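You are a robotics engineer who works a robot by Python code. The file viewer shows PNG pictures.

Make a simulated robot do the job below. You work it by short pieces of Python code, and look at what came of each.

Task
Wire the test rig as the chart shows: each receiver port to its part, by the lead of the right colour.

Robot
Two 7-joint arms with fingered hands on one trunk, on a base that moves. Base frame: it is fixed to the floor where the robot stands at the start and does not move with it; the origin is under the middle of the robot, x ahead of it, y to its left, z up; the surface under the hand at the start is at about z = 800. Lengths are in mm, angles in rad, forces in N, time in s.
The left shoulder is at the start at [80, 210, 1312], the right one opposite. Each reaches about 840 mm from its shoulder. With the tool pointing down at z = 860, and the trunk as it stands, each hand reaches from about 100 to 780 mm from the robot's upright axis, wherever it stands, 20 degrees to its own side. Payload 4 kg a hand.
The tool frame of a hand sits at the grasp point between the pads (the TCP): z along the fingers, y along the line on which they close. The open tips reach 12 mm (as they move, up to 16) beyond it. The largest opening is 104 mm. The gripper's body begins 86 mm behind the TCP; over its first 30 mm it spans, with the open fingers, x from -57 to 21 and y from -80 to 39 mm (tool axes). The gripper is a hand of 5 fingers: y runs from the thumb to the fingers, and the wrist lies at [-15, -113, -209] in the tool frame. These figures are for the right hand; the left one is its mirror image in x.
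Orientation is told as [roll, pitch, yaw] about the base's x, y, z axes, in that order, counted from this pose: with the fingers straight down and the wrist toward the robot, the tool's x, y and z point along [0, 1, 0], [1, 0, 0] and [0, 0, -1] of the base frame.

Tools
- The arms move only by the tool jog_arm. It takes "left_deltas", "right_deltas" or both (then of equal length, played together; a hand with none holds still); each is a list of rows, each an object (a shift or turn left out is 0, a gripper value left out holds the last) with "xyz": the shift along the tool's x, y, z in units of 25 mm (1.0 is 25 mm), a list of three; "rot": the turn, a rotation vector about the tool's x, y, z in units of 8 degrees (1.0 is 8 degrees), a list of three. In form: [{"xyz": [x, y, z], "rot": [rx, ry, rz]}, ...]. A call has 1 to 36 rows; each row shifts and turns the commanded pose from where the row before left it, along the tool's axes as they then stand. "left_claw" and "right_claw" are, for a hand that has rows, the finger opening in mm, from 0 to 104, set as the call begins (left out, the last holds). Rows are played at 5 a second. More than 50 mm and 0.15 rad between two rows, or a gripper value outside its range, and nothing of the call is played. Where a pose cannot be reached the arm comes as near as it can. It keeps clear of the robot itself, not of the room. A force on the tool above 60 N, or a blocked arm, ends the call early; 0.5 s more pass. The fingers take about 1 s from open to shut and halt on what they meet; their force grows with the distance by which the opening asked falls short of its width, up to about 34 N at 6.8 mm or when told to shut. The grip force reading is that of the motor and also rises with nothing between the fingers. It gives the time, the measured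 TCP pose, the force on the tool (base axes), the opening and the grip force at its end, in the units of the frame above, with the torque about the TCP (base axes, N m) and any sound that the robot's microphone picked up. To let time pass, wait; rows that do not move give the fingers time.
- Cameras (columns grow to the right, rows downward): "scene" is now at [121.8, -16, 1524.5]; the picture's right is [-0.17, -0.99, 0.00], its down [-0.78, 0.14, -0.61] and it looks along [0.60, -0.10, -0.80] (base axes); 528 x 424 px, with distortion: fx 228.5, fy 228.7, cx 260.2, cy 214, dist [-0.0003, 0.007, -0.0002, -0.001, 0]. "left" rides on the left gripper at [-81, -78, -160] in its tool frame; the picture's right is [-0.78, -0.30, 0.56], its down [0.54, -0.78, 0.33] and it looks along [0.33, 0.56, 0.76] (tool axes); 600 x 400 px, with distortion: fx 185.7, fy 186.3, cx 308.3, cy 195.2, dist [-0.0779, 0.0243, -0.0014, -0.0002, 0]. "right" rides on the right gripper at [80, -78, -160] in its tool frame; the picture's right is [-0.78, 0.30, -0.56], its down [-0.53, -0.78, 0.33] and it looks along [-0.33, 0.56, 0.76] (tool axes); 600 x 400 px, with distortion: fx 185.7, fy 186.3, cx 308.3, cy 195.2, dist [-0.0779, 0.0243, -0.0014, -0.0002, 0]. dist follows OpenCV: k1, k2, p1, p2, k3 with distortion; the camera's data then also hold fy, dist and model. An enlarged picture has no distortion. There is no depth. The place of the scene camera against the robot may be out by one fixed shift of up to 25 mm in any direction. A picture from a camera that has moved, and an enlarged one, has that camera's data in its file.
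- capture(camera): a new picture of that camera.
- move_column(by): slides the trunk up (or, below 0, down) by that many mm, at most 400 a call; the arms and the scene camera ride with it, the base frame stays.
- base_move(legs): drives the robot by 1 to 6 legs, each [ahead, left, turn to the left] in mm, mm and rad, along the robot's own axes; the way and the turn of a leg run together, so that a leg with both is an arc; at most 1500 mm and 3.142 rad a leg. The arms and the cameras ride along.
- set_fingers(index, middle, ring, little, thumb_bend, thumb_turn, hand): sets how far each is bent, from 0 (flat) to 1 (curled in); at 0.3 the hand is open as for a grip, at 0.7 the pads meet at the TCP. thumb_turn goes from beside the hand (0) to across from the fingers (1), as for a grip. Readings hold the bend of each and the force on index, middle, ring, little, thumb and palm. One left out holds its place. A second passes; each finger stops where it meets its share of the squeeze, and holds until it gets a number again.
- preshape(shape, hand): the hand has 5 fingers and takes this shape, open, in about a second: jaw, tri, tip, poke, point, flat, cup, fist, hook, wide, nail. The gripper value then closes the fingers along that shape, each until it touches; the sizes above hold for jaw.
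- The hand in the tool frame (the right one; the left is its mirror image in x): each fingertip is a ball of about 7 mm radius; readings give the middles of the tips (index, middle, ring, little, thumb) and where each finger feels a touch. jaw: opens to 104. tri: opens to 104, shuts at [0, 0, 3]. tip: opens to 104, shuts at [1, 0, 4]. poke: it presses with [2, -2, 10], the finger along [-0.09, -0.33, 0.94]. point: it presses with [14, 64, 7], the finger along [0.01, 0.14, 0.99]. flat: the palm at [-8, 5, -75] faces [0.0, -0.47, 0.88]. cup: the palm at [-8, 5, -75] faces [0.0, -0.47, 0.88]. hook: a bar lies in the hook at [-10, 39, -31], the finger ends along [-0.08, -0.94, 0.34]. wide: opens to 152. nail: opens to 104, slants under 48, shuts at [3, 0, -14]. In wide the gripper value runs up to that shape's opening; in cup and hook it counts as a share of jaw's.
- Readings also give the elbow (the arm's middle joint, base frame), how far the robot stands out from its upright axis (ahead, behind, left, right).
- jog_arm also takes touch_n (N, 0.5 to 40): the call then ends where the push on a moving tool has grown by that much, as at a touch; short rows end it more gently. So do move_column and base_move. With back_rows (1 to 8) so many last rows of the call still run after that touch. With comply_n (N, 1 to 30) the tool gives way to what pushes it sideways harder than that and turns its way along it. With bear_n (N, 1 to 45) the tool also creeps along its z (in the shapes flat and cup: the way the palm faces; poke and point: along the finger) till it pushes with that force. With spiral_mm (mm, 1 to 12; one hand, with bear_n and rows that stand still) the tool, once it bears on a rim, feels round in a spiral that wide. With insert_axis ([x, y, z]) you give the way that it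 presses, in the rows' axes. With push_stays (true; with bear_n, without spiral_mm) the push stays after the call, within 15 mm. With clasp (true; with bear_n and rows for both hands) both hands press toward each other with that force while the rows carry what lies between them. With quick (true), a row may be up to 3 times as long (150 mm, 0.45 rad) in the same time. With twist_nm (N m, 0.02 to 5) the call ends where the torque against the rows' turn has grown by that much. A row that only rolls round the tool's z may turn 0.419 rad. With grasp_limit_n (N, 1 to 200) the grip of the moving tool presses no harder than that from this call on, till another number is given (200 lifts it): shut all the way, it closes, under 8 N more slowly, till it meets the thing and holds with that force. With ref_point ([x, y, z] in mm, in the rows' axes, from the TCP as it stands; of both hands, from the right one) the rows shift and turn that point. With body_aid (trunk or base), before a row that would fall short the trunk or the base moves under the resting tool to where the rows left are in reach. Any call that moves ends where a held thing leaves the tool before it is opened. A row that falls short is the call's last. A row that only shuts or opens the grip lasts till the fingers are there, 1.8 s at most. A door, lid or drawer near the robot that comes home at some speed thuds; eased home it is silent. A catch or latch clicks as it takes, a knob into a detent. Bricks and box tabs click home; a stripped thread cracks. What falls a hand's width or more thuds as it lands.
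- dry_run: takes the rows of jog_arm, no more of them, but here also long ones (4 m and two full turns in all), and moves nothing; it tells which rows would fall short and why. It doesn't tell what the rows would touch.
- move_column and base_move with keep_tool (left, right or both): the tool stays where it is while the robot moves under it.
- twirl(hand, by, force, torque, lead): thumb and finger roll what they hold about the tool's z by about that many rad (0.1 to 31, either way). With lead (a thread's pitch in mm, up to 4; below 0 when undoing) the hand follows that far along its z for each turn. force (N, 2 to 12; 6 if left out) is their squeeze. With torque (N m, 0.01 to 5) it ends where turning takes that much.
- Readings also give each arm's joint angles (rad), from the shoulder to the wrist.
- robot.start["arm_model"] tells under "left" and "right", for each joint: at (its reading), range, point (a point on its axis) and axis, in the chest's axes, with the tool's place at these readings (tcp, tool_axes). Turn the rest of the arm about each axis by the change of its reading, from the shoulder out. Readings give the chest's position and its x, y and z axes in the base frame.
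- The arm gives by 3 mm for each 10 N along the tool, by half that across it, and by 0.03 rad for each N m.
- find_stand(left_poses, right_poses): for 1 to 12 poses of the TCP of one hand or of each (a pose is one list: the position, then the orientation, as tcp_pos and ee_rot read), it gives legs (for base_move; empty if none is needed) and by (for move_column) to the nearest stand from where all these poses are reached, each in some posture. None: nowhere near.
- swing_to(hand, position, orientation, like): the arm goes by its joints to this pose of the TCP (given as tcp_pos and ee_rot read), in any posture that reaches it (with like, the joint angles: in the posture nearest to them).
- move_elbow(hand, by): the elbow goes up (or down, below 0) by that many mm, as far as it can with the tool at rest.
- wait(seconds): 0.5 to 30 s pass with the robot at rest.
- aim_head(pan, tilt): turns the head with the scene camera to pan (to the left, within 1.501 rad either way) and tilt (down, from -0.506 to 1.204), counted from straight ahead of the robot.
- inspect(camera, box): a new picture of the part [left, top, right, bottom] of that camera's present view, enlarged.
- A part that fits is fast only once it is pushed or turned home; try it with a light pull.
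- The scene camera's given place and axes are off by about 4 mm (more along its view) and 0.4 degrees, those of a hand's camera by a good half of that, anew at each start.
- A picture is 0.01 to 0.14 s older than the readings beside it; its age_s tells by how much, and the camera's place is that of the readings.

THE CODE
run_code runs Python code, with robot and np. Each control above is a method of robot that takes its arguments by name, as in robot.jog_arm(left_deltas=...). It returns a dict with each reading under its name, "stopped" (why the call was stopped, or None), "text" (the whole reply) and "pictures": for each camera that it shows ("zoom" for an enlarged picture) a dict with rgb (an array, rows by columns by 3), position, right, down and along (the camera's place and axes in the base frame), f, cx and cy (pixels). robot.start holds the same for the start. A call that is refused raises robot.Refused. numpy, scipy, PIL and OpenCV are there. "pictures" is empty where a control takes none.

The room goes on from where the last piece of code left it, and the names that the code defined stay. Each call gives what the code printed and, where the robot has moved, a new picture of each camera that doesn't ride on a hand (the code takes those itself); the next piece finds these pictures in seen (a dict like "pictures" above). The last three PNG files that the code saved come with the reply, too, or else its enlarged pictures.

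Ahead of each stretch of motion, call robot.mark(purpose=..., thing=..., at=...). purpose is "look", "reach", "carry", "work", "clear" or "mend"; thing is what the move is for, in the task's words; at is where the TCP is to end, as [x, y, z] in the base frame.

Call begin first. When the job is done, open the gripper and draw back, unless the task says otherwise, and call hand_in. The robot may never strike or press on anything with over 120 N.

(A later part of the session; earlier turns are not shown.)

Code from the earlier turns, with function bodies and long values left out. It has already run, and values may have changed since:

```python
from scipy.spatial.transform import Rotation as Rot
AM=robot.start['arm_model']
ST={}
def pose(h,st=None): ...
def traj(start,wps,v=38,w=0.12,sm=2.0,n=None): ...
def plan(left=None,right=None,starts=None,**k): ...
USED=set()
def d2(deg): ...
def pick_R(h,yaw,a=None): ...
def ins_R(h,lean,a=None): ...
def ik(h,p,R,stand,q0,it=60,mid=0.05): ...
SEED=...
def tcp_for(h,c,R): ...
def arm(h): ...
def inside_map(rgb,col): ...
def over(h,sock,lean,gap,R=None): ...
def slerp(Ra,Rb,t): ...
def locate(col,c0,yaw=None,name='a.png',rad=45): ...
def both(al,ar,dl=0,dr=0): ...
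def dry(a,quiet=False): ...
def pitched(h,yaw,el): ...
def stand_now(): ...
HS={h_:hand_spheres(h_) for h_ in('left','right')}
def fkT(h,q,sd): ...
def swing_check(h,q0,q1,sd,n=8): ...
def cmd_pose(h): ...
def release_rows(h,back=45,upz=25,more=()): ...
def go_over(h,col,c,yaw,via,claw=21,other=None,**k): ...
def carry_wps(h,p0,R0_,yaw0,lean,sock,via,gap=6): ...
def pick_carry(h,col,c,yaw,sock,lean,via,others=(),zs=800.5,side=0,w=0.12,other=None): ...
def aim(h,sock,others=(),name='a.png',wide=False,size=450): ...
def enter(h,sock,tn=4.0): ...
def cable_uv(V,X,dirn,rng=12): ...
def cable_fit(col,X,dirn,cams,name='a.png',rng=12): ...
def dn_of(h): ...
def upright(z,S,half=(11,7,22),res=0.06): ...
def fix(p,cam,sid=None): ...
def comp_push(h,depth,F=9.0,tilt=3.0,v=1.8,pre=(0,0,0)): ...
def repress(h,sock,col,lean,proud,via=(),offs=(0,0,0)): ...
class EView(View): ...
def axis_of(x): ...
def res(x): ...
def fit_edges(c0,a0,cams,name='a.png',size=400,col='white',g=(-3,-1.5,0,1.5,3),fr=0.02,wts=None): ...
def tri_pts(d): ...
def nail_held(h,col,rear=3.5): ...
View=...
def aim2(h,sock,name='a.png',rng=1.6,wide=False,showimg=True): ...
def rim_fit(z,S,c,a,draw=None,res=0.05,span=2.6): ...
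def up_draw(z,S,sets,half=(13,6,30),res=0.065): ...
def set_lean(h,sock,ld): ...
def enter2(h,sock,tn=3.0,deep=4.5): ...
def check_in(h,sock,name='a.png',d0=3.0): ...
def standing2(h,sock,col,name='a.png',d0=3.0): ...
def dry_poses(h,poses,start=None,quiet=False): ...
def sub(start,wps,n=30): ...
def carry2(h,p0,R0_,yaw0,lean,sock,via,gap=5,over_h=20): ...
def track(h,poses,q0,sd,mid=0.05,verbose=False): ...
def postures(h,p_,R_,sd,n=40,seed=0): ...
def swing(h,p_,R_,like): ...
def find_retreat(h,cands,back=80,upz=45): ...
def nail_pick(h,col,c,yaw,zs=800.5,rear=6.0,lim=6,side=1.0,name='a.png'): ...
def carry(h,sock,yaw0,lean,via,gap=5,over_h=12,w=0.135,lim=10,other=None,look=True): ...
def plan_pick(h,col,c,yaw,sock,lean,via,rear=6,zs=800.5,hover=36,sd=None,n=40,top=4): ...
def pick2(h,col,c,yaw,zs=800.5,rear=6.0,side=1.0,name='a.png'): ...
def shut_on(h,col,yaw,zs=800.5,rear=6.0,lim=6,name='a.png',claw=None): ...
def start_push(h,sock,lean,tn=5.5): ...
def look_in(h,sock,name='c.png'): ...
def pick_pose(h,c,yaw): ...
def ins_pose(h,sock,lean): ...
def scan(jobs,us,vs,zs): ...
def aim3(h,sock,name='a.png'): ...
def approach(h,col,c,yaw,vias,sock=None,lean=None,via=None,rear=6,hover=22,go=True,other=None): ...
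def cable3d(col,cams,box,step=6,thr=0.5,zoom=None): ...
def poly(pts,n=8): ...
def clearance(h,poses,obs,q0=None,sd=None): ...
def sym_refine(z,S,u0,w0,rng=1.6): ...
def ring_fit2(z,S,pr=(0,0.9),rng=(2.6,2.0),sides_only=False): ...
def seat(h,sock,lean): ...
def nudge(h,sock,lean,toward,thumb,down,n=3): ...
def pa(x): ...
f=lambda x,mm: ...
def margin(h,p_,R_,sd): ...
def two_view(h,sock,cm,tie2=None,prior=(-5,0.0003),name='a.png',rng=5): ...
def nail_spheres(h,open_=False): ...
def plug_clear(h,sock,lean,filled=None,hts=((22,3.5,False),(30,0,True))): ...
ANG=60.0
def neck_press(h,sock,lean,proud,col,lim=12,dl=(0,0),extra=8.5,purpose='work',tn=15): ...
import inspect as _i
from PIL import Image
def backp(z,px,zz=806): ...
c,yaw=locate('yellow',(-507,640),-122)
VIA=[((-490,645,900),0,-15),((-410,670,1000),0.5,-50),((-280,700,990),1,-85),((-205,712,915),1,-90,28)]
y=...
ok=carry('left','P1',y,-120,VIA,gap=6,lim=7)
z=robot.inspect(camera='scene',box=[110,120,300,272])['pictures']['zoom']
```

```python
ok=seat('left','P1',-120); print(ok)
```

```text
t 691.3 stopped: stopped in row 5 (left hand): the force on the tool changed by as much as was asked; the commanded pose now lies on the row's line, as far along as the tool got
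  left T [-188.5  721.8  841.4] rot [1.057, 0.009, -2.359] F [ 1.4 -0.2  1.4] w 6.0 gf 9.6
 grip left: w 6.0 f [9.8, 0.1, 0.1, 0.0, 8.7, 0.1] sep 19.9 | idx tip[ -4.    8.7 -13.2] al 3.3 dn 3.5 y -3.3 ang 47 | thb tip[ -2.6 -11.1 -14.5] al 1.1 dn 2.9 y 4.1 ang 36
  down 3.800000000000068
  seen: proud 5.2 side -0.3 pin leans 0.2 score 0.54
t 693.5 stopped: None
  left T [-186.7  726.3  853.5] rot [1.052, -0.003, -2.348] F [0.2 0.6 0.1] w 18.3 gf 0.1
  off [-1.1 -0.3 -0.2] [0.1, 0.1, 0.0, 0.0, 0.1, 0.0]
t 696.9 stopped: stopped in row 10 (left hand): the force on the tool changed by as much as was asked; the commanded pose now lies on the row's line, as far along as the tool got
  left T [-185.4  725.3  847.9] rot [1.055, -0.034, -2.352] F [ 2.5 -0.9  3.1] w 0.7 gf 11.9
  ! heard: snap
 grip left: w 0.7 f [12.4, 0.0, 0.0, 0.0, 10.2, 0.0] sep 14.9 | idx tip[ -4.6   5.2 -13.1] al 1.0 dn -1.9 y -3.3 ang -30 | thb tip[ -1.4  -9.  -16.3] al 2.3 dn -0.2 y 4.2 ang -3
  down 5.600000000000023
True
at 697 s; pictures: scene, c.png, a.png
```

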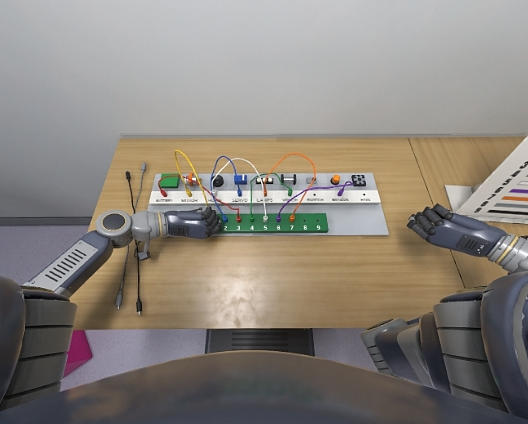

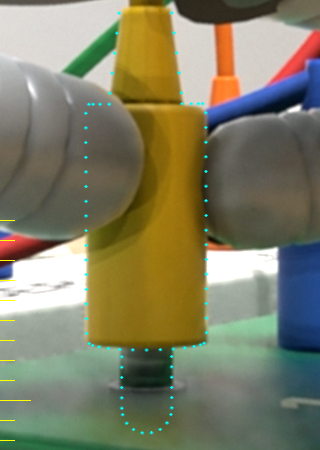

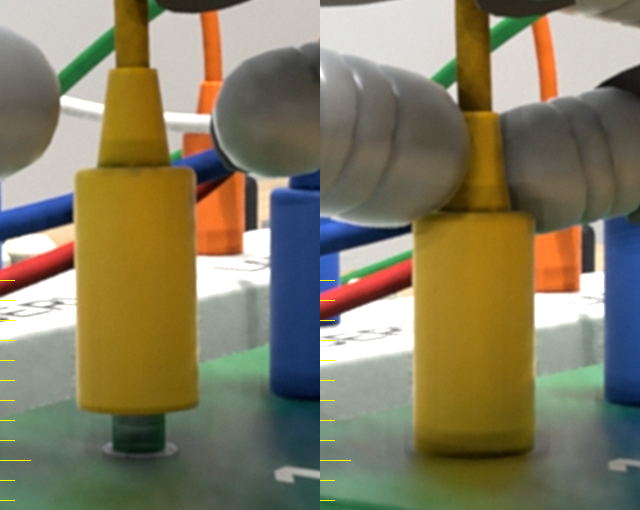

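```python
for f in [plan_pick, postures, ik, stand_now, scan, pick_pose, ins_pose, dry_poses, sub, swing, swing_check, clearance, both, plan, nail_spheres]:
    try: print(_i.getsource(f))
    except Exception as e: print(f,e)
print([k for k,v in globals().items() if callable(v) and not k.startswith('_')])
z=robot.capture(camera='right')['pictures']['right']; Image.fromarray(z['rgb']).resize((1200,800)).save('b.png')
```

```text
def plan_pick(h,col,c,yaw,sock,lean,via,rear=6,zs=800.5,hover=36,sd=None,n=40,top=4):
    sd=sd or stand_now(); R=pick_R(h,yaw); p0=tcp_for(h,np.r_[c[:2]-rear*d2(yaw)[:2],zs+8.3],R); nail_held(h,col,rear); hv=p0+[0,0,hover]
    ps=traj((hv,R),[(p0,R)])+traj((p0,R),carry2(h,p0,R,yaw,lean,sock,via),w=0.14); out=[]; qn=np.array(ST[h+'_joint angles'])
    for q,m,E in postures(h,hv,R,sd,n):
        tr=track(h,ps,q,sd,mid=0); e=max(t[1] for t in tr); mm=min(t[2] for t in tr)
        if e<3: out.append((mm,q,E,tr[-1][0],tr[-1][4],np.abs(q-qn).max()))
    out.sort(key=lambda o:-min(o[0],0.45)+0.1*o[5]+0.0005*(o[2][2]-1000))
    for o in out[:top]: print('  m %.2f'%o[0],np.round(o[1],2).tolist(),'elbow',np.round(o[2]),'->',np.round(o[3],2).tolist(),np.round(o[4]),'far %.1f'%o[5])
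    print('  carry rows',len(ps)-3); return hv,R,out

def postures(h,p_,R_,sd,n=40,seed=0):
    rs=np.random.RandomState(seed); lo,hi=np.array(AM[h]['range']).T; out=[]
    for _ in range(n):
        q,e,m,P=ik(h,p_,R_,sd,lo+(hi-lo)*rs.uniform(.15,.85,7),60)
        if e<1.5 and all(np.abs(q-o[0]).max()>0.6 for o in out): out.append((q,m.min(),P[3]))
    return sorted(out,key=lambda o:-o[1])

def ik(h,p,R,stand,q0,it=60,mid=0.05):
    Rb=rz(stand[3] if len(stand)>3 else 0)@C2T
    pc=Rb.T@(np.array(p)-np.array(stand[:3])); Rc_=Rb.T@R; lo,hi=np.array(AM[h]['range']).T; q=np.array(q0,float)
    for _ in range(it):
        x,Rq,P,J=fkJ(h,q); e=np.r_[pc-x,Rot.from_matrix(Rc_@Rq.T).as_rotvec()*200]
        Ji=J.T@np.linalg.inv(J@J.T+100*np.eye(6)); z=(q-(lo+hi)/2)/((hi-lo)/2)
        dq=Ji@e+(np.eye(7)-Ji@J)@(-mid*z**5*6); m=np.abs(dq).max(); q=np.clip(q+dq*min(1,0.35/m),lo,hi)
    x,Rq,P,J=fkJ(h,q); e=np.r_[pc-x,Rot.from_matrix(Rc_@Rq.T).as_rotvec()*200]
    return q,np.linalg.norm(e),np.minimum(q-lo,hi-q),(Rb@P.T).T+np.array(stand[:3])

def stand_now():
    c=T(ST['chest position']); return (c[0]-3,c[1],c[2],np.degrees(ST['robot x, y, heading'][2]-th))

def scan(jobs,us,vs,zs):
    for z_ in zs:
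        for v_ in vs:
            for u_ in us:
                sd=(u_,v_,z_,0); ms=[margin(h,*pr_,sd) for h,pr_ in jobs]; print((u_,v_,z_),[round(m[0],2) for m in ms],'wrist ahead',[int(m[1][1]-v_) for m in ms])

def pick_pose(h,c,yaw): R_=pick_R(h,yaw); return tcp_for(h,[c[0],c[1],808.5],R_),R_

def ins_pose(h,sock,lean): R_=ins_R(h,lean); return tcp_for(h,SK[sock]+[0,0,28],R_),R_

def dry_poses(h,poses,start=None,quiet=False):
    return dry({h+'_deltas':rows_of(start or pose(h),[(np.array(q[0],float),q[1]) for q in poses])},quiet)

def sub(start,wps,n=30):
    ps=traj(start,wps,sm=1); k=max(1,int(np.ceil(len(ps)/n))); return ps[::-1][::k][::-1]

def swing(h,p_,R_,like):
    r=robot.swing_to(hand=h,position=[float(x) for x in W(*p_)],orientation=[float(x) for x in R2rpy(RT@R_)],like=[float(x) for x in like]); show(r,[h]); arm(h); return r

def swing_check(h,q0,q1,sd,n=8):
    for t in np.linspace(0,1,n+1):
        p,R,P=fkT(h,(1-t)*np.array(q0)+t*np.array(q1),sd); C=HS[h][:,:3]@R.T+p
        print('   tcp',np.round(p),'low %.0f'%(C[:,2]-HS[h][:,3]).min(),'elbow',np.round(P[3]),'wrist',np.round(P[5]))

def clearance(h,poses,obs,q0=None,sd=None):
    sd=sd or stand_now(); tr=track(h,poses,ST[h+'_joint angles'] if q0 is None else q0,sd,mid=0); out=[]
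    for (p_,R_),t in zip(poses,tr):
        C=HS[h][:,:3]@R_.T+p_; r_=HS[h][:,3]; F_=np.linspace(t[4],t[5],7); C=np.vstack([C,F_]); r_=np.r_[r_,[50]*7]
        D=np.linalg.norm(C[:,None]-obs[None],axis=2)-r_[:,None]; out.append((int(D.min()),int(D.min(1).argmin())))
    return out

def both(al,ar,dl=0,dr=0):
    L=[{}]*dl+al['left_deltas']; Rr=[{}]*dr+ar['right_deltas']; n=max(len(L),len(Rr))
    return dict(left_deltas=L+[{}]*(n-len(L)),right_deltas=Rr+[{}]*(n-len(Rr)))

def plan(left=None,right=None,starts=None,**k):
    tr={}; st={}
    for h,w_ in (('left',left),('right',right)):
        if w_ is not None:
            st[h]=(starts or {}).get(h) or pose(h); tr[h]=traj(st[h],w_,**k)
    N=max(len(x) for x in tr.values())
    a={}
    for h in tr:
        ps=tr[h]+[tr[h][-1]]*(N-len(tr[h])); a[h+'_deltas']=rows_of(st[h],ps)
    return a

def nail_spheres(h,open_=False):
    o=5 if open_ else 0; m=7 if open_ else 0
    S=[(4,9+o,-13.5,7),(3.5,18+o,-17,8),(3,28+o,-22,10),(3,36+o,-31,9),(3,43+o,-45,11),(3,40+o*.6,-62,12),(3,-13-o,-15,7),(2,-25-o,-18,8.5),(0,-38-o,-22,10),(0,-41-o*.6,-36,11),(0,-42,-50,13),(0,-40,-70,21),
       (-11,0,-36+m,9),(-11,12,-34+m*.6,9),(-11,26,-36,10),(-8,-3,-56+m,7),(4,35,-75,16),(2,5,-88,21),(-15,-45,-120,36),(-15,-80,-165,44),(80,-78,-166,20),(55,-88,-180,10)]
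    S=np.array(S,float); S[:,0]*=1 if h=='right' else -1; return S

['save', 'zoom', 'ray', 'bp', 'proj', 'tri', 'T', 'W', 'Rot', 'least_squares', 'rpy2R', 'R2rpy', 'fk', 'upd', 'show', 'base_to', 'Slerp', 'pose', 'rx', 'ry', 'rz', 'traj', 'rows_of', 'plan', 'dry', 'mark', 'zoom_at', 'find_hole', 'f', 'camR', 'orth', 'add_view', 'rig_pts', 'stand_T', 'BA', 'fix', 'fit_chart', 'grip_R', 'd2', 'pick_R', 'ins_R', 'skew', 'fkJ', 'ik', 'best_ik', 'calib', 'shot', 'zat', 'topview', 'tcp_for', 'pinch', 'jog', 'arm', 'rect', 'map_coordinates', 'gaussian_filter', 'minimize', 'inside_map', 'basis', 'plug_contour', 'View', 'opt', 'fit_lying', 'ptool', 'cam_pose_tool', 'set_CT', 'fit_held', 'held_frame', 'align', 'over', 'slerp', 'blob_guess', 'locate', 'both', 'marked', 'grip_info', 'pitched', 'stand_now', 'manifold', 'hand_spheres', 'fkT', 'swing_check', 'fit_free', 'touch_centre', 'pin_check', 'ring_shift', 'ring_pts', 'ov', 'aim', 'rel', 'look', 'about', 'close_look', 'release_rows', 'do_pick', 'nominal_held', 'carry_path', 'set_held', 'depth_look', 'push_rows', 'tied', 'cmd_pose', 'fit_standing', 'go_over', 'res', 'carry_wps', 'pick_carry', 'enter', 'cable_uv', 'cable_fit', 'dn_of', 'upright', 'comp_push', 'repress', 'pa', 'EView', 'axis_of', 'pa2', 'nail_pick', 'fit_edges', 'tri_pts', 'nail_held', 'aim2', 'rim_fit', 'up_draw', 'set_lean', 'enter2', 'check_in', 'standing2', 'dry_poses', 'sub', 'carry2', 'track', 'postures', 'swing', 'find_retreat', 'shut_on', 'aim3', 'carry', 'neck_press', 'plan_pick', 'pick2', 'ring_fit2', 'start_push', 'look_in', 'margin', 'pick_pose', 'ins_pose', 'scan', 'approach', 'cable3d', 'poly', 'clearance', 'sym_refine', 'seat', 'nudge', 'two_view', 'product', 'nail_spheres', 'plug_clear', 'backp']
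at 697 s; pictures: b.png
```

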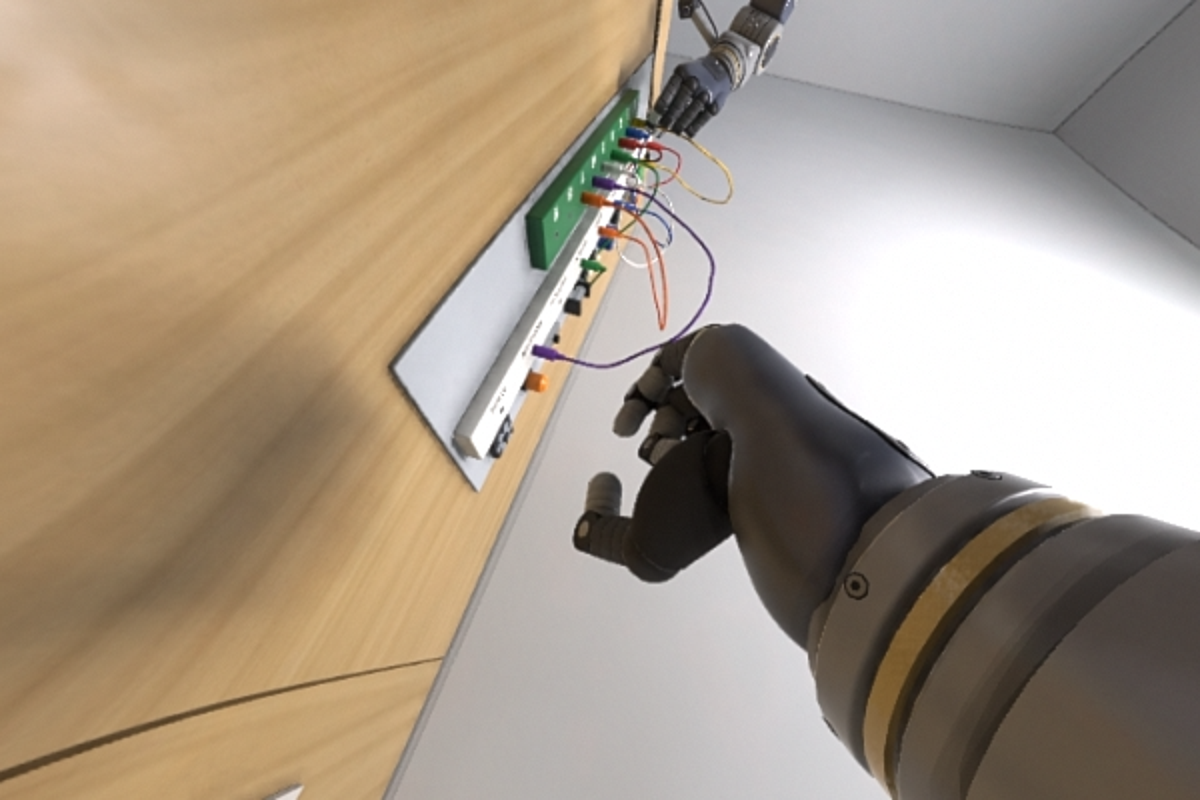

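```python
sd=stand_now(); print(sd)
for h,c_,yw in (('right',(-363,483),-80),('right',(-417,498),-90),('left',(-363,483),-80),('left',(-492,885),110),('left',(-448,920),90)):
    p_,R_=pick_pose(h,c_,yw); print(h,c_,[(round(m,2),np.round(q,2).tolist(),np.round(E).tolist()) for q,m,E in postures(h,p_,R_,sd,30)[:3]])
arm('right'); arm('left')
Image.new('RGB',(8,8)).save('s.png')
```

```text
(np.float64(-65.73755809895833), np.float64(335.7117346828672), np.float64(1218.8), np.float64(0.07498466513784444))
right (-363, 483) [(np.float64(0.84), [-0.9, 0.66, -0.46, 0.89, 1.04, -1.17, -0.5], [16.0, 526.0, 971.0]), (np.float64(0.54), [-0.66, 1.23, -2.02, 0.89, -0.56, 0.58, 2.45], [-19.0, 650.0, 1128.0]), (np.float64(0.34), [-1.53, 1.3, 2.19, 0.89, 2.25, 1.23, 1.76], [-149.0, 409.0, 1151.0])]
right (-417, 498) [(np.float64(0.67), [-0.82, 0.88, -1.03, 0.7, 1.47, -0.83, -0.33], [-9.0, 580.0, 1021.0]), (np.float64(0.67), [-1.04, 0.76, -0.31, 0.7, 0.96, -1.02, -0.42], [-19.0, 517.0, 988.0]), (np.float64(0.46), [-0.8, 1.23, -2.04, 0.7, -0.46, 0.52, 2.54], [-50.0, 625.0, 1129.0])]
left (-363, 483) [(np.float64(0.25), [-1.07, -0.9, 1.1, 1.69, 1.5, -1.72, -1.37], [-479.0, 283.0, 1040.0]), (np.float64(0.22), [-1.09, -0.93, 1.08, 1.69, -1.61, 1.68, 1.77], [-486.0, 284.0, 1047.0]), (np.float64(0.16), [1.69, 1.36, -2.4, 1.69, -1.1, 1.16, 1.66], [-569.0, 364.0, 1170.0])]
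left (-492, 885) [(np.float64(0.96), [-0.52, 0.92, 1.61, 1.15, 1.48, 0.71, -1.38], [-140.0, 611.0, 1039.0]), (np.float64(0.89), [-0.28, 0.53, 0.75, 1.15, -1.06, -1.12, 1.87], [-225.0, 544.0, 953.0]), (np.float64(0.86), [-0.36, 0.57, 0.91, 1.15, 2.01, 1.07, -1.3], [-208.0, 551.0, 961.0])]
left (-448, 920) [(np.float64(1.18), [-0.53, 0.64, 1.19, 1.21, -1.05, -0.8, 1.42], [-173.0, 554.0, 974.0]), (np.float64(1.02), [-0.23, 0.45, 0.59, 1.21, -0.81, -0.99, 1.61], [-239.0, 524.0, 942.0]), (np.float64(0.89), [0.2, 0.4, -0.07, 1.21, -0.63, -1.11, 1.76], [-297.0, 511.0, 935.0])]
  right q [1.67, 0.22, -0.46, 1.75, 1.4, -2.01, -2.53] elbow [195.4 398.9 924.4]
  left q [1.7, 0.86, -2.14, 1.76, 2.04, -0.8, -2.82] elbow [-501.3  369.1 1030.7]
at 697 s; pictures: s.png
```

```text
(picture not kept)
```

```python
CB={}
for col,box in (('purple',[(-40,230),(660,860),(850,1050)]),('orange',[(-70,160),(680,920),(850,1050)])):
    g=cable3d(col,['scene','right'],box,6,0.5,{'scene':4,'right':2.5}); print(col,len(g)); CB[col]=g
    # thin out
    pts=[]; rem=g.copy()
    while len(rem):
        s=rem[rem[:,2].argmin()]; k=np.linalg.norm(rem-s,axis=1)<28; pts.append((np.round(rem[k].mean(0)).tolist(),int(k.sum()))); rem=rem[~k]
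    print(pts)
z=robot.inspect(camera='scene',box=[240,130,400,258])['pictures']['zoom']; Image.fromarray(z['rgb']).save('b.png')
```

```text
purple 593
[([-6.0, 718.0, 858.0], 38), ([180.0, 806.0, 857.0], 61), ([-2.0, 721.0, 883.0], 17), ([185.0, 799.0, 885.0], 46), ([4.0, 720.0, 904.0], 24), ([185.0, 786.0, 909.0], 65), ([36.0, 746.0, 913.0], 2), ([17.0, 725.0, 927.0], 26), ([175.0, 774.0, 929.0], 72), ([167.0, 760.0, 949.0], 48), ([35.0, 728.0, 950.0], 25), ([152.0, 747.0, 965.0], 58), ([58.0, 730.0, 969.0], 22), ([87.0, 730.0, 976.0], 17), ([125.0, 725.0, 975.0], 64), ([134.0, 736.0, 973.0], 8)]
orange 778
[([-44.0, 801.0, 860.0], 54), ([32.0, 717.0, 858.0], 31), ([45.0, 742.0, 861.0], 50), ([-44.0, 777.0, 880.0], 46), ([-44.0, 803.0, 893.0], 63), ([40.0, 727.0, 887.0], 36), ([50.0, 741.0, 903.0], 36), ([-30.0, 822.0, 909.0], 61), ([-11.0, 841.0, 921.0], 59), ([64.0, 759.0, 920.0], 35), ([16.0, 680.0, 913.0], 2), ([12.0, 857.0, 933.0], 62), ([80.0, 783.0, 932.0], 45), ([82.0, 814.0, 939.0], 54), ([39.0, 861.0, 940.0], 50), ([130.0, 772.0, 941.0], 41), ([62.0, 847.0, 942.0], 42), ([77.0, 832.0, 941.0], 11)]
at 697 s; pictures: b.png
```

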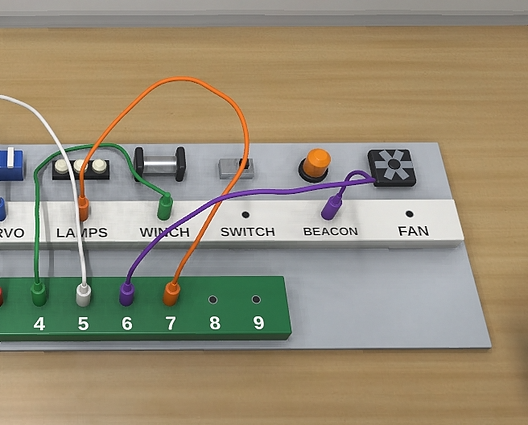

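```python
PUR=poly([(-6,716,858),(4,720,904),(35,728,950),(87,730,976),(134,736,973),(167,760,949),(185,786,909),(184,801,857)])
ORA=poly([(32,716,858),(40,727,887),(64,759,920),(82,814,939),(62,847,942),(12,857,933),(-30,822,909),(-44,801,860)])
YEL=poly([(-272,801,858),(-275,820,930),(-265,830,1000),(-225,770,960),(-196,715,858)])
def cl(h,p_,R_,obs):
    C=HS[h][:,:3]@R_.T+p_; Sp=nail_spheres(h,True); C2=Sp[:,:3]@R_.T+p_
    D=np.linalg.norm(C[:,None]-obs[None],axis=2)-HS[h][:,3][:,None]; return int(D.min()),np.round(obs[D.min(0).argmin()]).tolist()
for sock,h,leans in (('SWITCH','left',(-50,-60,-70,-80,-90)),('FAN','left',(-60,-70,-80,-90)),('P8','right',(-90,-75,-60,-45)),('P9','right',(-90,-75,-60,-45))):
    for ln in leans:
        p_,R_=ins_pose(h,sock,ln); p_=p_+[0,0,8]; print(sock,ln,'purple',cl(h,p_,R_,PUR),'orange',cl(h,p_,R_,ORA),plug_clear(h,sock,ln,filled=USED|({'P8'} if sock=='P9' else set())),'m %.2f'%margin(h,p_,R_,sd)[0])
print([(ln,plug_clear('right','P8',ln,filled=USED|{'P9'})) for ln in range(-60,31,10)])
print(len(HS['left']))
Image.new('RGB',(8,8)).save('s.png')
```

```text
SWITCH -50 purple (5, [185.0, 792.0, 887.0]) orange (24, [74.0, 790.0, 931.0]) [(6.6, 'BEACON', 5), (11.4, 'BEACON', 5)] m 0.58
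SWITCH -60 purple (11, [185.0, 792.0, 887.0]) orange (23, [77.0, 798.0, 934.0]) [(9.0, 'BEACON', 4), (9.5, 'BEACON', 4)] m 0.60
SWITCH -70 purple (13, [72.0, 729.0, 969.0]) orange (16, [54.0, 745.0, 906.0]) [(13.5, 'BEACON', 4), (11.3, 'BEACON', 4)] m 0.60
SWITCH -80 purple (4, [57.0, 729.0, 961.0]) orange (7, [57.0, 750.0, 911.0]) [(21.0, 'BEACON', 4), (17.4, 'BEACON', 4)] m 0.60
SWITCH -90 purple (-3, [50.0, 729.0, 957.0]) orange (-3, [54.0, 745.0, 906.0]) [(25.9, 'WINCH', 8), (22.4, 'WINCH', 8)] m 0.60
FAN -60 purple (44, [184.0, 799.0, 864.0]) orange (164, [82.0, 814.0, 939.0]) [(40.3, 'BEACON', 8), (36.6, 'BEACON', 8)] m -1.00
FAN -70 purple (41, [184.0, 799.0, 864.0]) orange (146, [64.0, 759.0, 920.0]) [(34.5, 'BEACON', 8), (30.5, 'BEACON', 8)] m 0.37
FAN -80 purple (37, [185.0, 792.0, 887.0]) orange (120, [64.0, 759.0, 920.0]) [(29.5, 'BEACON', 8), (25.6, 'BEACON', 8)] m 0.60
FAN -90 purple (26, [172.0, 767.0, 938.0]) orange (90, [64.0, 759.0, 920.0]) [(25.9, 'BEACON', 8), (22.4, 'BEACON', 8)] m 0.60
P8 -90 purple (25, [22.0, 725.0, 930.0]) orange (0, [33.0, 718.0, 862.0]) [(-1.6, 'P7', 2), (-5.3, 'P7', 2)] m 0.56
P8 -75 purple (35, [26.0, 726.0, 937.0]) orange (2, [32.0, 716.0, 858.0]) [(6.3, 'P7', 2), (3.8, 'P7', 2)] m 0.41
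P8 -60 purple (39, [26.0, 726.0, 937.0]) orange (8, [32.0, 716.0, 858.0]) [(14.3, 'P7', 2), (11.6, 'P7', 1)] m 0.34
P8 -45 purple (30, [148.0, 746.0, 963.0]) orange (7, [32.0, 716.0, 858.0]) [(20.4, 'P7', 1), (17.5, 'P7', 0)] m 0.41
P9 -90 purple (43, [57.0, 729.0, 961.0]) orange (27, [35.0, 721.0, 870.0]) [(-1.6, 'P8', 2), (-5.3, 'P8', 2)] m 0.50
P9 -75 purple (50, [65.0, 729.0, 965.0]) orange (36, [34.0, 719.0, 866.0]) [(6.3, 'P8', 2), (3.8, 'P8', 2)] m 0.36
P9 -60 purple (52, [121.0, 734.0, 974.0]) orange (41, [34.0, 719.0, 866.0]) [(14.3, 'P8', 2), (11.6, 'P8', 1)] m 0.29
P9 -45 purple (42, [167.0, 760.0, 949.0]) orange (44, [34.0, 719.0, 866.0]) [(20.4, 'P8', 1), (17.5, 'P8', 0)] m 0.37
[(-60, [(-6.7, 'P9', 9), (0.5, 'P9', 9)]), (-50, [(-2.9, 'P9', 9), (4.5, 'P9', 9)]), (-40, [(3.1, 'P9', 9), (8.0, 'P9', 10)]), (-30, [(7.4, 'P9', 10), (12.0, 'P9', 10)]), (-20, [(11.4, 'P9', 11), (15.4, 'P9', 11)]), (-10, [(11.0, 'P9', 15), (18.1, 'P9', 15)]), (0, [(10.4, 'P9', 15), (17.9, 'P9', 15)]), (10, [(11.7, 'P9', 15), (18.7, 'P9', 15)]), (20, [(12.9, 'P9', 13), (20.4, 'P9', 15)]), (30, [(9.9, 'P9', 2), (17.4, 'P9', 2)])]
24
at 697 s; pictures: s.png
```

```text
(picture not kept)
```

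```python
def thin(g):
    pts=[]; rem=g.copy()
    while len(rem):
        s=rem[rem[:,2].argmin()]; k=np.linalg.norm(rem-s,axis=1)<28; pts.append((np.round(rem[k].mean(0)).tolist(),int(k.sum()))); rem=rem[~k]
    return pts
for col,box in (('yellow',[(-330,-170),(700,900),(870,1060)]),):
    g=cable3d(col,['scene','right'],box,6,0.5,{'scene':5,'right':6}); print(col,len(g),thin(g))
try:
    cb,yb=locate('black',(-492,885),110)
except Exception as e: print(e)
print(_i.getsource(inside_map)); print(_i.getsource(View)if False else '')
p_,R_=pick_pose('left',cb,yb); print('wrist',p_+R_@np.array([15,-113,-209]),'cam',p_+R_@np.array([-81,-78,-160]))
```

```text
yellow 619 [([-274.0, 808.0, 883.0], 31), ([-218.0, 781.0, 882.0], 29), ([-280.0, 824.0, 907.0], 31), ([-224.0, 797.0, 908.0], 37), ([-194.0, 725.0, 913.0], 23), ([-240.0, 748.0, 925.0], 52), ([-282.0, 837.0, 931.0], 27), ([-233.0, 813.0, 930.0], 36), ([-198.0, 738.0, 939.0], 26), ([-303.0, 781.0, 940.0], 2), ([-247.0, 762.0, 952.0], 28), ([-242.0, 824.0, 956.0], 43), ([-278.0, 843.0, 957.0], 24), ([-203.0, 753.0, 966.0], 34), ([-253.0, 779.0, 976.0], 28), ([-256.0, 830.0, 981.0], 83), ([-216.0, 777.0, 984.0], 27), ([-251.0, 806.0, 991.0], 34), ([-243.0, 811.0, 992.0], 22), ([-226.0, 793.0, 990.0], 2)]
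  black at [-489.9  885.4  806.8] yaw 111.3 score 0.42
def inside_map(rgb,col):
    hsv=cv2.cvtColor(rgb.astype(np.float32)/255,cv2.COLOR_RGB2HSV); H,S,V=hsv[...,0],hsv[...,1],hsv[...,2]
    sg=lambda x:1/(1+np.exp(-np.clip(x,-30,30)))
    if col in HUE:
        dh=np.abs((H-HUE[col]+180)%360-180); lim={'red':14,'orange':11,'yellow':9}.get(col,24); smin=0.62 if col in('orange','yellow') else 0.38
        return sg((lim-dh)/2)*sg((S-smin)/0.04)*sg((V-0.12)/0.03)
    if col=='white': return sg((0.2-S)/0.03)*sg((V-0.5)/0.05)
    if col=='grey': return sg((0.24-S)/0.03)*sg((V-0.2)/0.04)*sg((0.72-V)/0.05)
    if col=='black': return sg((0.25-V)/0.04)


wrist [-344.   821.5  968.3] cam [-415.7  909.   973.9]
at 697 s; pictures: a.png
```

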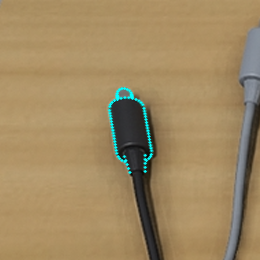

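```python
YEL=poly([(-272,801,858),(-280,824,907),(-278,843,957),(-256,830,985),(-226,793,990),(-203,753,966),(-194,725,913),(-196,715,858)])
RED=poly([(-348,801,858),(-342,800,895),(-290,810,915),(-200,770,880),(-125,735,865)])
BLU=poly([(-158,715,858),(-165,760,920),(-160,830,980),(-125,830,960),(-120,801,858)])
OBS=np.vstack([YEL,RED,BLU,PUR,ORA])
h='left'
def pw(h,x,yaw,el,v=42):
    R=pitched(h,yaw,el); return (tcp_for(h,np.array(x,float),R),R,v)
Rb=pick_R(h,yb); p0=tcp_for(h,np.r_[cb[:2]-6*d2(yb)[:2],808.8],Rb)
more=[pw(h,(-330,680,960),-70,-65),pw(h,(-430,770,960),10,-30),pw(h,(-480,850,930),75,-5)]
a1,end=release_rows(h,back=60,upz=35,more=more+[(p0+[0,0,67],Rb,36),(p0+[0,0,22],Rb,16)])
print(len(a1['left_deltas']))
st=cmd_pose(h); l=d2(-120); w_=[(pose(h)[0]+l*60+[0,0,35],st[1],15)]+more+[(p0+[0,0,67],Rb,36),(p0+[0,0,22],Rb,16),(p0,Rb)]
ps=traj(st,w_,w=0.147); print(len(ps))
tr=track(h,ps,ST['left_joint angles'],sd,mid=0.02)
for t,c_ in list(zip(tr,clearance(h,ps,OBS)))[::3]: print(np.round(t[0],2).tolist(),'e %.1f m %.2f'%(t[1],t[2]),np.round(t[4]),np.round(t[5]),c_)
print(dry_poses(h,sub(st,w_,34),start=pose(h)))
Image.new('RGB',(8,8)).save('s.png')
```

```text
48
40
[1.73, 0.82, -2.13, 1.76, 1.97, -0.84, -2.78] e 0.2 m 0.14 [-497.  361. 1021.] [-377.  630.  961.] (6, 10)
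[1.86, 0.91, -2.19, 1.87, 2.01, -0.87, -2.8] e 0.2 m 0.00 [-504.  327. 1043.] [-394.  600.  982.] (17, 1)
[1.87, 1.13, -2.25, 2.03, 2.13, -0.69, -2.7] e 18.7 m 0.00 [-536.  317. 1102.] [-400.  572. 1020.] (46, 0)
[1.87, 1.45, -2.23, 2.21, 2.04, -0.31, -2.11] e 0.2 m 0.00 [-558.  311. 1194.] [-408.  545. 1080.] (78, 2)
[1.54, 1.98, -2.36, 2.3, 2.1, 0.17, -1.43] e 0.2 m 0.19 [-547.  407. 1350.] [-404.  553. 1129.] (99, 3)
[1.39, 2.07, -2.41, 2.25, 2.49, 0.32, -1.27] e 0.2 m 0.09 [-530.  445. 1377.] [-407.  573. 1134.] (79, 0)
[1.21, 2.16, -2.5, 2.16, 2.79, 0.36, -0.97] e 4.4 m 0.00 [-505.  486. 1400.] [-411.  603. 1140.] (74, 0)
[0.96, 2.16, -2.57, 2.06, 2.86, 0.28, -0.44] e 92.2 m 0.00 [-479.  540. 1401.] [-391.  649. 1135.] (90, 0)
[0.84, 2.16, -2.57, 2.04, 2.86, 0.39, -0.12] e 162.5 m 0.00 [-463.  564. 1401.] [-365.  666. 1136.] (97, 1)
[0.82, 2.16, -2.57, 2.04, 2.86, 0.67, -0.09] e 216.3 m 0.00 [-459.  568. 1401.] [-357.  666. 1135.] (101, 5)
[0.88, 1.94, -2.52, 1.99, 2.86, 0.95, -0.1] e 241.3 m 0.00 [-496.  577. 1343.] [-357.  665. 1091.] (111, 6)
[0.92, 0.61, -1.04, 1.52, 2.86, 1.58, -1.19] e 12.7 m 0.00 [-416.  499.  967.] [-356.  779. 1057.] (71, 20)
[0.46, 0.49, -0.46, 1.28, 2.57, 1.52, -1.08] e 0.1 m 0.29 [-341.  523.  946.] [-341.  816. 1013.] (26, 20)
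[0.27, 0.44, -0.17, 1.17, 2.44, 1.36, -1.06] e 0.0 m 0.43 [-308.  518.  939.] [-341.  816.  969.] (7, 20)
 dry: left hand would fall short: row 7, 8, 9, 10, 11, 12, 13, 14, 15, 16, 17, 18, 19, 20, 21, 22, 23 (row 7: the arm would meet the robot's body; short by 12.0 mm and 0.105 rad; another posture of the arm reaches the last pose; with body_aid the robot looks for a place from which the rows are in reach)
False
at 697 s; pictures: scene, s.png
```

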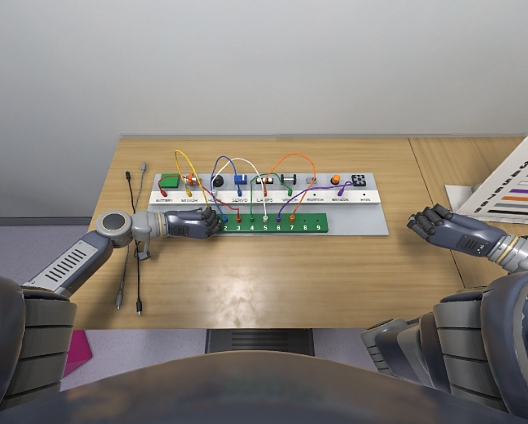

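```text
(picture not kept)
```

```python
ang=lambda A,B: np.degrees(np.linalg.norm(Rot.from_matrix(A.T@B).as_rotvec()))
print(ang(pose('left')[1],Rb),ang(Rb,ins_R('left',-68)))
for ln,via in ((-68,[((-480,850,900),0.08,-10),((-420,720,980),0.3,-45),((-250,660,1000),0.55,-70),((-30,660,960),0.85,-75),((105,715,885),1,-88,25)]),
               (292,[((-480,850,900),0.08,-10),((-420,720,980),0.3,-45),((-250,660,1000),0.55,-70),((-30,660,960),0.85,-75),((105,715,885),1,-88,25)])):
    print(ln); hv,R_,out=plan_pick('left','black',cb,yb,'SWITCH',ln,via)
print(SEED)
Image.new('RGB',(8,8)).save('s.png')
```

```text
145.8373739408589 179.50314061206507
-68
  m 0.02 [0.75, 1.39, -2.16, 1.26, -2.34, 1.38, -0.14] elbow [-491.  619. 1176.] -> [-0.66, 1.49, -2.55, 1.23, -2.65, 1.15, -1.93] [-101.  657. 1213.] far 4.4
  carry rows 40
292
  carry rows 39
{'right': [[0.2, 0.7, -1.0, 1.5, 0.5, -1.0, 1.0], [0.1, 0.5, -0.5, 1.5, 0, -1.0, 0], [0.5, 0.7, -1.2, 1.5, 1.5, -1, -1], [0.5, 0.7, -1.2, 1.5, -1, -1, 1]], 'left': [[np.float64(0.2), np.float64(0.7), np.float64(-1.0), np.float64(1.5), np.float64(0.5), np.float64(-1.0), np.float64(1.0)], [np.float64(0.1), np.float64(0.5), np.float64(-0.5), np.float64(1.5), np.float64(0.0), np.float64(-1.0), np.float64(0.0)], [np.float64(0.5), np.float64(0.7), np.float64(-1.2), np.float64(1.5), np.float64(1.5), np.float64(-1.0), np.float64(-1.0)], [np.float64(0.5), np.float64(0.7), np.float64(-1.2), np.float64(1.5), np.float64(-1.0), np.float64(-1.0), np.float64(1.0)]]}
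at 697 s; pictures: s.png
```

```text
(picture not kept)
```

```python
print(np.round(AM['left']['range'],2).tolist())
h='left'
A=postures(h,p0+[0,0,40],Rb,sd,120); pe,Re=tcp_for(h,np.array([120,730,885.]),ins_R(h,-68)),ins_R(h,-68); B=postures(h,pe,Re,sd,120)
print('pick'); [print(' ',np.round(q,2).tolist(),'%.2f'%m,np.round(E)) for q,m,E in A]
print('ins'); [print(' ',np.round(q,2).tolist(),'%.2f'%m,np.round(E)) for q,m,E in B]
prs=sorted([(np.linalg.norm(a[0]-b[0]),i,j) for i,a in enumerate(A) for j,b in enumerate(B)]); print(prs[:8])
Image.new('RGB',(8,8)).save('s.png')
```

```text
[[-1.87, 1.87], [-1.15, 2.16], [-2.57, 2.57], [0.03, 2.57], [-2.86, 2.86], [-2.01, 2.01], [-3.0, 3.0]]
pick
  [-0.57, 1.01, 1.63, 1.27, 1.48, 0.75, -1.47] 0.93 [-122.  617. 1061.]
  [-0.43, 0.62, 0.98, 1.27, 1.98, 1.14, -1.39] 0.86 [-192.  558.  969.]
  [-0.34, 0.56, 0.8, 1.27, -1.07, -1.21, 1.79] 0.80 [-213.  549.  958.]
  [0.16, 0.46, 0.0, 1.27, -0.75, -1.42, 1.96] 0.59 [-294.  527.  941.]
  [0.75, 1.4, -2.15, 1.27, -2.33, 1.39, -0.14] 0.41 [-492.  619. 1179.]
ins
  [-0.89, 0.36, -0.46, 1.4, -0.87, -1.14, -0.06] 0.87 [-212.  477.  932.]
  [-0.44, 0.62, -1.26, 1.4, -0.56, -1.35, 0.2] 0.65 [-222.  575.  971.]
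  [1.09, -0.7, -1.75, 1.4, -1.43, -0.55, -0.4] 0.45 [-117.  308.  987.]
  [1.07, -0.78, -1.64, 1.4, 1.63, 0.47, 2.72] 0.28 [-101.  295. 1005.]
  [-0.43, 0.64, -1.29, 1.4, 2.61, 1.37, -2.92] 0.08 [-222.  580.  975.]
  [-1.44, 0.35, 0.29, 1.4, 2.11, 0.99, 2.95] 0.05 [-192.  419.  930.]
  [-1.82, 1.45, 2.29, 1.4, 1.72, -0.32, 1.79] 0.04 [  10.  324. 1197.]
  [-1.86, 1.41, 2.23, 1.4, -1.32, 0.27, -1.39] 0.01 [   5.  314. 1184.]
[(np.float64(2.2604484278383943), 3, 1), (np.float64(2.3247477714549434), 2, 0), (np.float64(2.342574842365304), 3, 0), (np.float64(2.6599597568790525), 2, 1), (np.float64(2.8212191563154683), 1, 4), (np.float64(3.0554579123535213), 4, 2), (np.float64(3.2049033936125), 0, 7), (np.float64(3.475109386770348), 3, 2)]
at 697 s; pictures: s.png
```

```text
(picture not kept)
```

```python
h='left'
qp=ik(h,p0+[0,0,90],Rb,sd,[0.16,0.46,0,1.27,-0.75,-1.42,1.96],60,0)[0]; qi=np.array([-0.89,0.36,-0.46,1.4,-0.87,-1.14,-0.06])
def yaw_el(h,R):
    s=1 if h=='right' else -1; a=np.radians(ANG); p=R@np.array([s*np.sin(a),0,np.cos(a)]); t=-R[:,1]
    return np.round([np.degrees(np.arctan2(t[1],t[0]))-90*s,np.degrees(np.arcsin(p[2])),np.degrees(np.arcsin(t[2]))])
print('carry by joints')
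for t in np.linspace(0,1,7):
    p,R,P=fkT(h,(1-t)*qp+t*qi,sd); print(np.round(p),yaw_el(h,R),'pin',np.round(R@np.array([-np.sin(np.radians(ANG)),0,np.cos(np.radians(ANG))]),2),np.round(P[5]))
Rm=cmd_pose(h)[1]
for x,t in (((-330,690,960),0.15),((-350,700,1000),0.25)):
    Rs=slerp(Rm,pick_R(h,-110),t); a,end=release_rows(h,back=55,upz=35,more=[(tcp_for(h,np.array(x,float),Rs),Rs,36)]); print(len(a['left_deltas']),dry(a,True))
    q0=track(h,traj(pose(h),[(pose(h)[0]+l*55+[0,0,35],Rm),end]),ST['left_joint angles'],sd,mid=0.02)[-1][0]; print(np.round(q0,2))
    swing_check(h,q0,qp,sd,10)
Image.new('RGB',(8,8)).save('s.png')
```

```text
carry by joints
[-490.  884.  885.] [111.  -0.  -0.] pin [-0.4  0.9 -0. ] [-341.  816. 1059.]
[-382.  919.  880.] [ 82. -10. -10.] pin [ 0.1  1.  -0.2] [-249.  816. 1050.]
[-271.  927.  876.] [ 51. -23. -17.] pin [ 0.5  0.8 -0.4] [-160.  794. 1040.]
[-163.  912.  873.] [ 19. -38. -20.] pin [ 0.6  0.5 -0.6] [ -79.  752. 1030.]
[-62. 875. 873.] [-13. -55. -18.] pin [ 0.6  0.1 -0.8] [ -11.  694. 1019.]
[ 32. 818. 875.] [-42. -72. -11.] pin [ 0.3 -0.  -0.9] [  41.  621. 1008.]
[114. 742. 880.] [-68. -90.   0.] pin [-0.  0. -1.] [ 74. 538. 997.]
12 True
[ 1.8  1.1 -1.7  1.8  2.1 -1.3 -2.4]
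   tcp [-324.  700.  952.] low 941 elbow [-530.  335. 1077.] wrist [-498.  633. 1101.]
   tcp [-352.  740.  939.] low 927 elbow [-529.  378. 1060.] wrist [-487.  669. 1122.]
   tcp [-377.  782.  938.] low 926 elbow [-520.  419. 1043.] wrist [-473.  699. 1141.]
   tcp [-397.  820.  945.] low 932 elbow [-504.  456. 1027.] wrist [-459.  725. 1154.]
   tcp [-409.  853.  952.] low 939 elbow [-481.  489. 1012.] wrist [-445.  747. 1162.]
   tcp [-417.  880.  954.] low 942 elbow [-453.  515.  998.] wrist [-430.  766. 1163.]
   tcp [-425.  901.  950.] low 938 elbow [-422.  534.  986.] wrist [-415.  782. 1156.]
   tcp [-435.  915.  939.] low 927 elbow [-389.  547.  974.] wrist [-399.  796. 1142.]
   tcp [-449.  918.  921.] low 909 elbow [-356.  551.  964.] wrist [-381.  807. 1121.]
   tcp [-468.  908.  901.] low 889 elbow [-325.  549.  955.] wrist [-362.  814. 1092.]
   tcp [-490.  884.  885.] low 874 elbow [-296.  540.  947.] wrist [-341.  816. 1059.]
13 True
[ 1.6  1.2 -1.5  1.8  2.1 -1.5 -2.1]
   tcp [-344.  709.  990.] low 979 elbow [-549.  371. 1099.] wrist [-507.  662. 1159.]
   tcp [-367.  751.  981.] low 969 elbow [-542.  412. 1078.] wrist [-491.  692. 1175.]
   tcp [-385.  792.  980.] low 968 elbow [-528.  450. 1059.] wrist [-476.  717. 1187.]
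   tcp [-398.  829.  983.] low 970 elbow [-508.  484. 1040.] wrist [-461.  738. 1194.]
   tcp [-406.  861.  984.] low 972 elbow [-482.  512. 1023.] wrist [-447.  757. 1194.]
   tcp [-412.  888.  980.] low 968 elbow [-452.  534. 1007.] wrist [-432.  773. 1188.]
   tcp [-419.  908.  969.] low 957 elbow [-420.  549.  992.] wrist [-417.  788. 1175.]
   tcp [-430.  920.  950.] low 938 elbow [-386.  557.  979.] wrist [-400.  801. 1154.]
   tcp [-446.  921.  927.] low 914 elbow [-354.  558.  967.] wrist [-382.  810. 1128.]
   tcp [-467.  909.  903.] low 890 elbow [-323.  552.  956.] wrist [-362.  816. 1095.]
   tcp [-490.  884.  885.] low 874 elbow [-296.  540.  947.] wrist [-341.  816. 1059.]
at 697 s; pictures: scene, s.png
```

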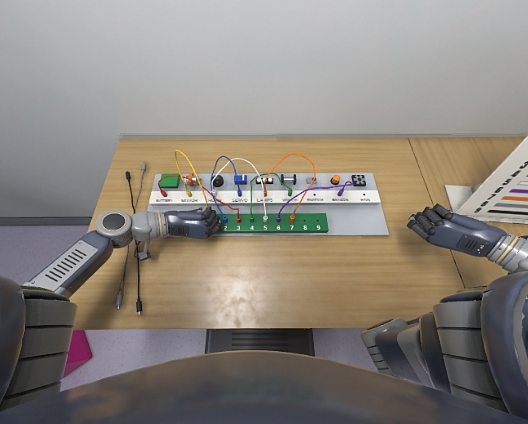

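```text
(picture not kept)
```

```python
h='left'; nail_held(h,'black',7)
def test_carry(h,p0,R0,wps,q0,step=3,obs=OBS):
    ps=traj((p0,R0),wps,w=0.147); tr=track(h,ps,q0,sd,mid=0.01); cc=clearance(h,ps,obs,q0); sh=np.array(sd[:3])+[-210 if h=='left' else 210,80,0]; print('rows',len(ps))
    for i in list(range(0,len(ps),step))+[len(ps)-1]:
        t=tr[i]; print(i,np.round(ps[i][0]).tolist(),np.round(t[0],2).tolist(),'e %.1f m %.2f'%(t[1],t[2]),'E',np.round(t[4]),'W',np.round(t[5]),'sh %.0f'%np.linalg.norm(t[5]-sh),cc[i])
    return ps
tg,Rn=over(h,'SWITCH',-68,6)
q00=ik(h,p0,Rb,sd,qp,30,0)[0]
WP=[(p0+[0,0,14],Rb,7),pw(h,(-488,865,885),92,-3,36),pw(h,(-470,780,950),30,-10),pw(h,(-420,680,960),-35,-15),pw(h,(-280,610,930),-75,-20),pw(h,(-100,600,915),-85,-30),pw(h,(70,630,900),-80,-55),pw(h,(125,715,878),-72,-84,25),(tg+[0,0,6],Rn,16),(tg,Rn,9)]
ps=test_carry(h,p0,Rb,WP,q00)
Image.new('RGB',(8,8)).save('s.png')
```

```text
rows 45
0 [-490.0, 884.0, 797.0] [0.15, 0.44, 0.01, 1.17, -0.77, -1.33, 2.04] e 0.0 m 0.68 E [-293.  521.  939.] W [-341.  816.  971.] sh 475 (8, 20)
3 [-489.0, 878.0, 836.0] [0.17, 0.39, 0.04, 1.37, -0.69, -1.34, 1.77] e 0.0 m 0.67 E [-292.  509.  934.] W [-353.  793. 1012.] sh 437 (42, 20)
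6 [-484.0, 849.0, 886.0] [0.29, 0.29, 0.08, 1.7, -0.36, -1.29, 1.11] e 0.0 m 0.72 E [-294.  477.  926.] W [-392.  724. 1067.] sh 363 (100, 7)
9 [-476.0, 814.0, 912.0] [0.46, 0.26, 0.13, 1.86, 0.06, -1.37, 0.47] e 0.0 m 0.64 E [-300.  467.  924.] W [-440.  669. 1098.] sh 325 (110, 5)
12 [-466.0, 778.0, 935.0] [0.62, 0.34, 0.16, 1.88, 0.4, -1.63, -0.04] e 0.0 m 0.37 E [-321.  482.  930.] W [-488.  637. 1126.] sh 320 (118, 1)
15 [-447.0, 739.0, 940.0] [0.77, 0.39, 0.12, 1.84, 0.66, -1.87, -0.42] e 0.0 m 0.13 E [-341.  483.  934.] W [-521.  619. 1133.] sh 330 (113, 0)
18 [-428.0, 699.0, 944.0] [0.98, 0.44, -0.1, 1.79, 0.88, -2.01, -0.68] e 22.0 m 0.00 E [-370.  473.  940.] W [-539.  620. 1140.] sh 342 (114, 2)
21 [-375.0, 658.0, 936.0] [1.37, 0.45, -0.69, 1.88, 1.17, -2.01, -0.81] e 27.2 m 0.00 E [-394.  424.  943.] W [-503.  627. 1136.] sh 321 (122, 3)
24 [-286.0, 616.0, 918.0] [1.64, 0.44, -1.29, 2.07, 1.26, -2.0, -0.91] e 0.0 m 0.00 E [-398.  385.  945.] W [-410.  629. 1121.] sh 271 (91, 14)
27 [-166.0, 605.0, 906.0] [1.54, 0.45, -1.74, 2.23, 1.06, -1.69, -0.73] e 0.0 m 0.32 E [-410.  398.  950.] W [-283.  616. 1114.] sh 227 (74, 12)
30 [-42.0, 615.0, 896.0] [0.89, 0.32, -1.69, 2.18, 0.53, -1.47, -0.46] e 0.0 m 0.38 E [-364.  459.  935.] W [-152.  585. 1106.] sh 239 (79, 14)
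33 [69.0, 646.0, 887.0] [-0.01, 0.43, -1.32, 1.91, 0.0, -1.34, -0.09] e 0.0 m 0.66 E [-295.  534.  944.] W [ -27.  545. 1080.] sh 313 (56, 12)
36 [110.0, 708.0, 875.0] [-0.3, 0.56, -1.29, 1.59, -0.36, -1.3, 0.11] e 0.0 m 0.71 E [-249.  567.  962.] W [  43.  538. 1028.] sh 391 (32, 14)
39 [115.0, 760.0, 866.0] [-0.36, 0.61, -1.26, 1.39, -0.49, -1.23, 0.17] e 0.0 m 0.78 E [-236.  577.  970.] W [ 64. 566. 995.] sh 434 (8, 14)
42 [107.0, 805.0, 858.0] [-0.35, 0.64, -1.23, 1.27, -0.54, -1.15, 0.2] e 0.0 m 0.86 E [-235.  582.  974.] W [ 65. 602. 977.] sh 458 (11, 15)
44 [105.0, 812.0, 852.0] [-0.36, 0.63, -1.21, 1.24, -0.56, -1.12, 0.21] e 0.0 m 0.88 E [-234.  581.  973.] W [ 65. 608. 969.] sh 464 (14, 15)
at 697 s; pictures: s.png
```

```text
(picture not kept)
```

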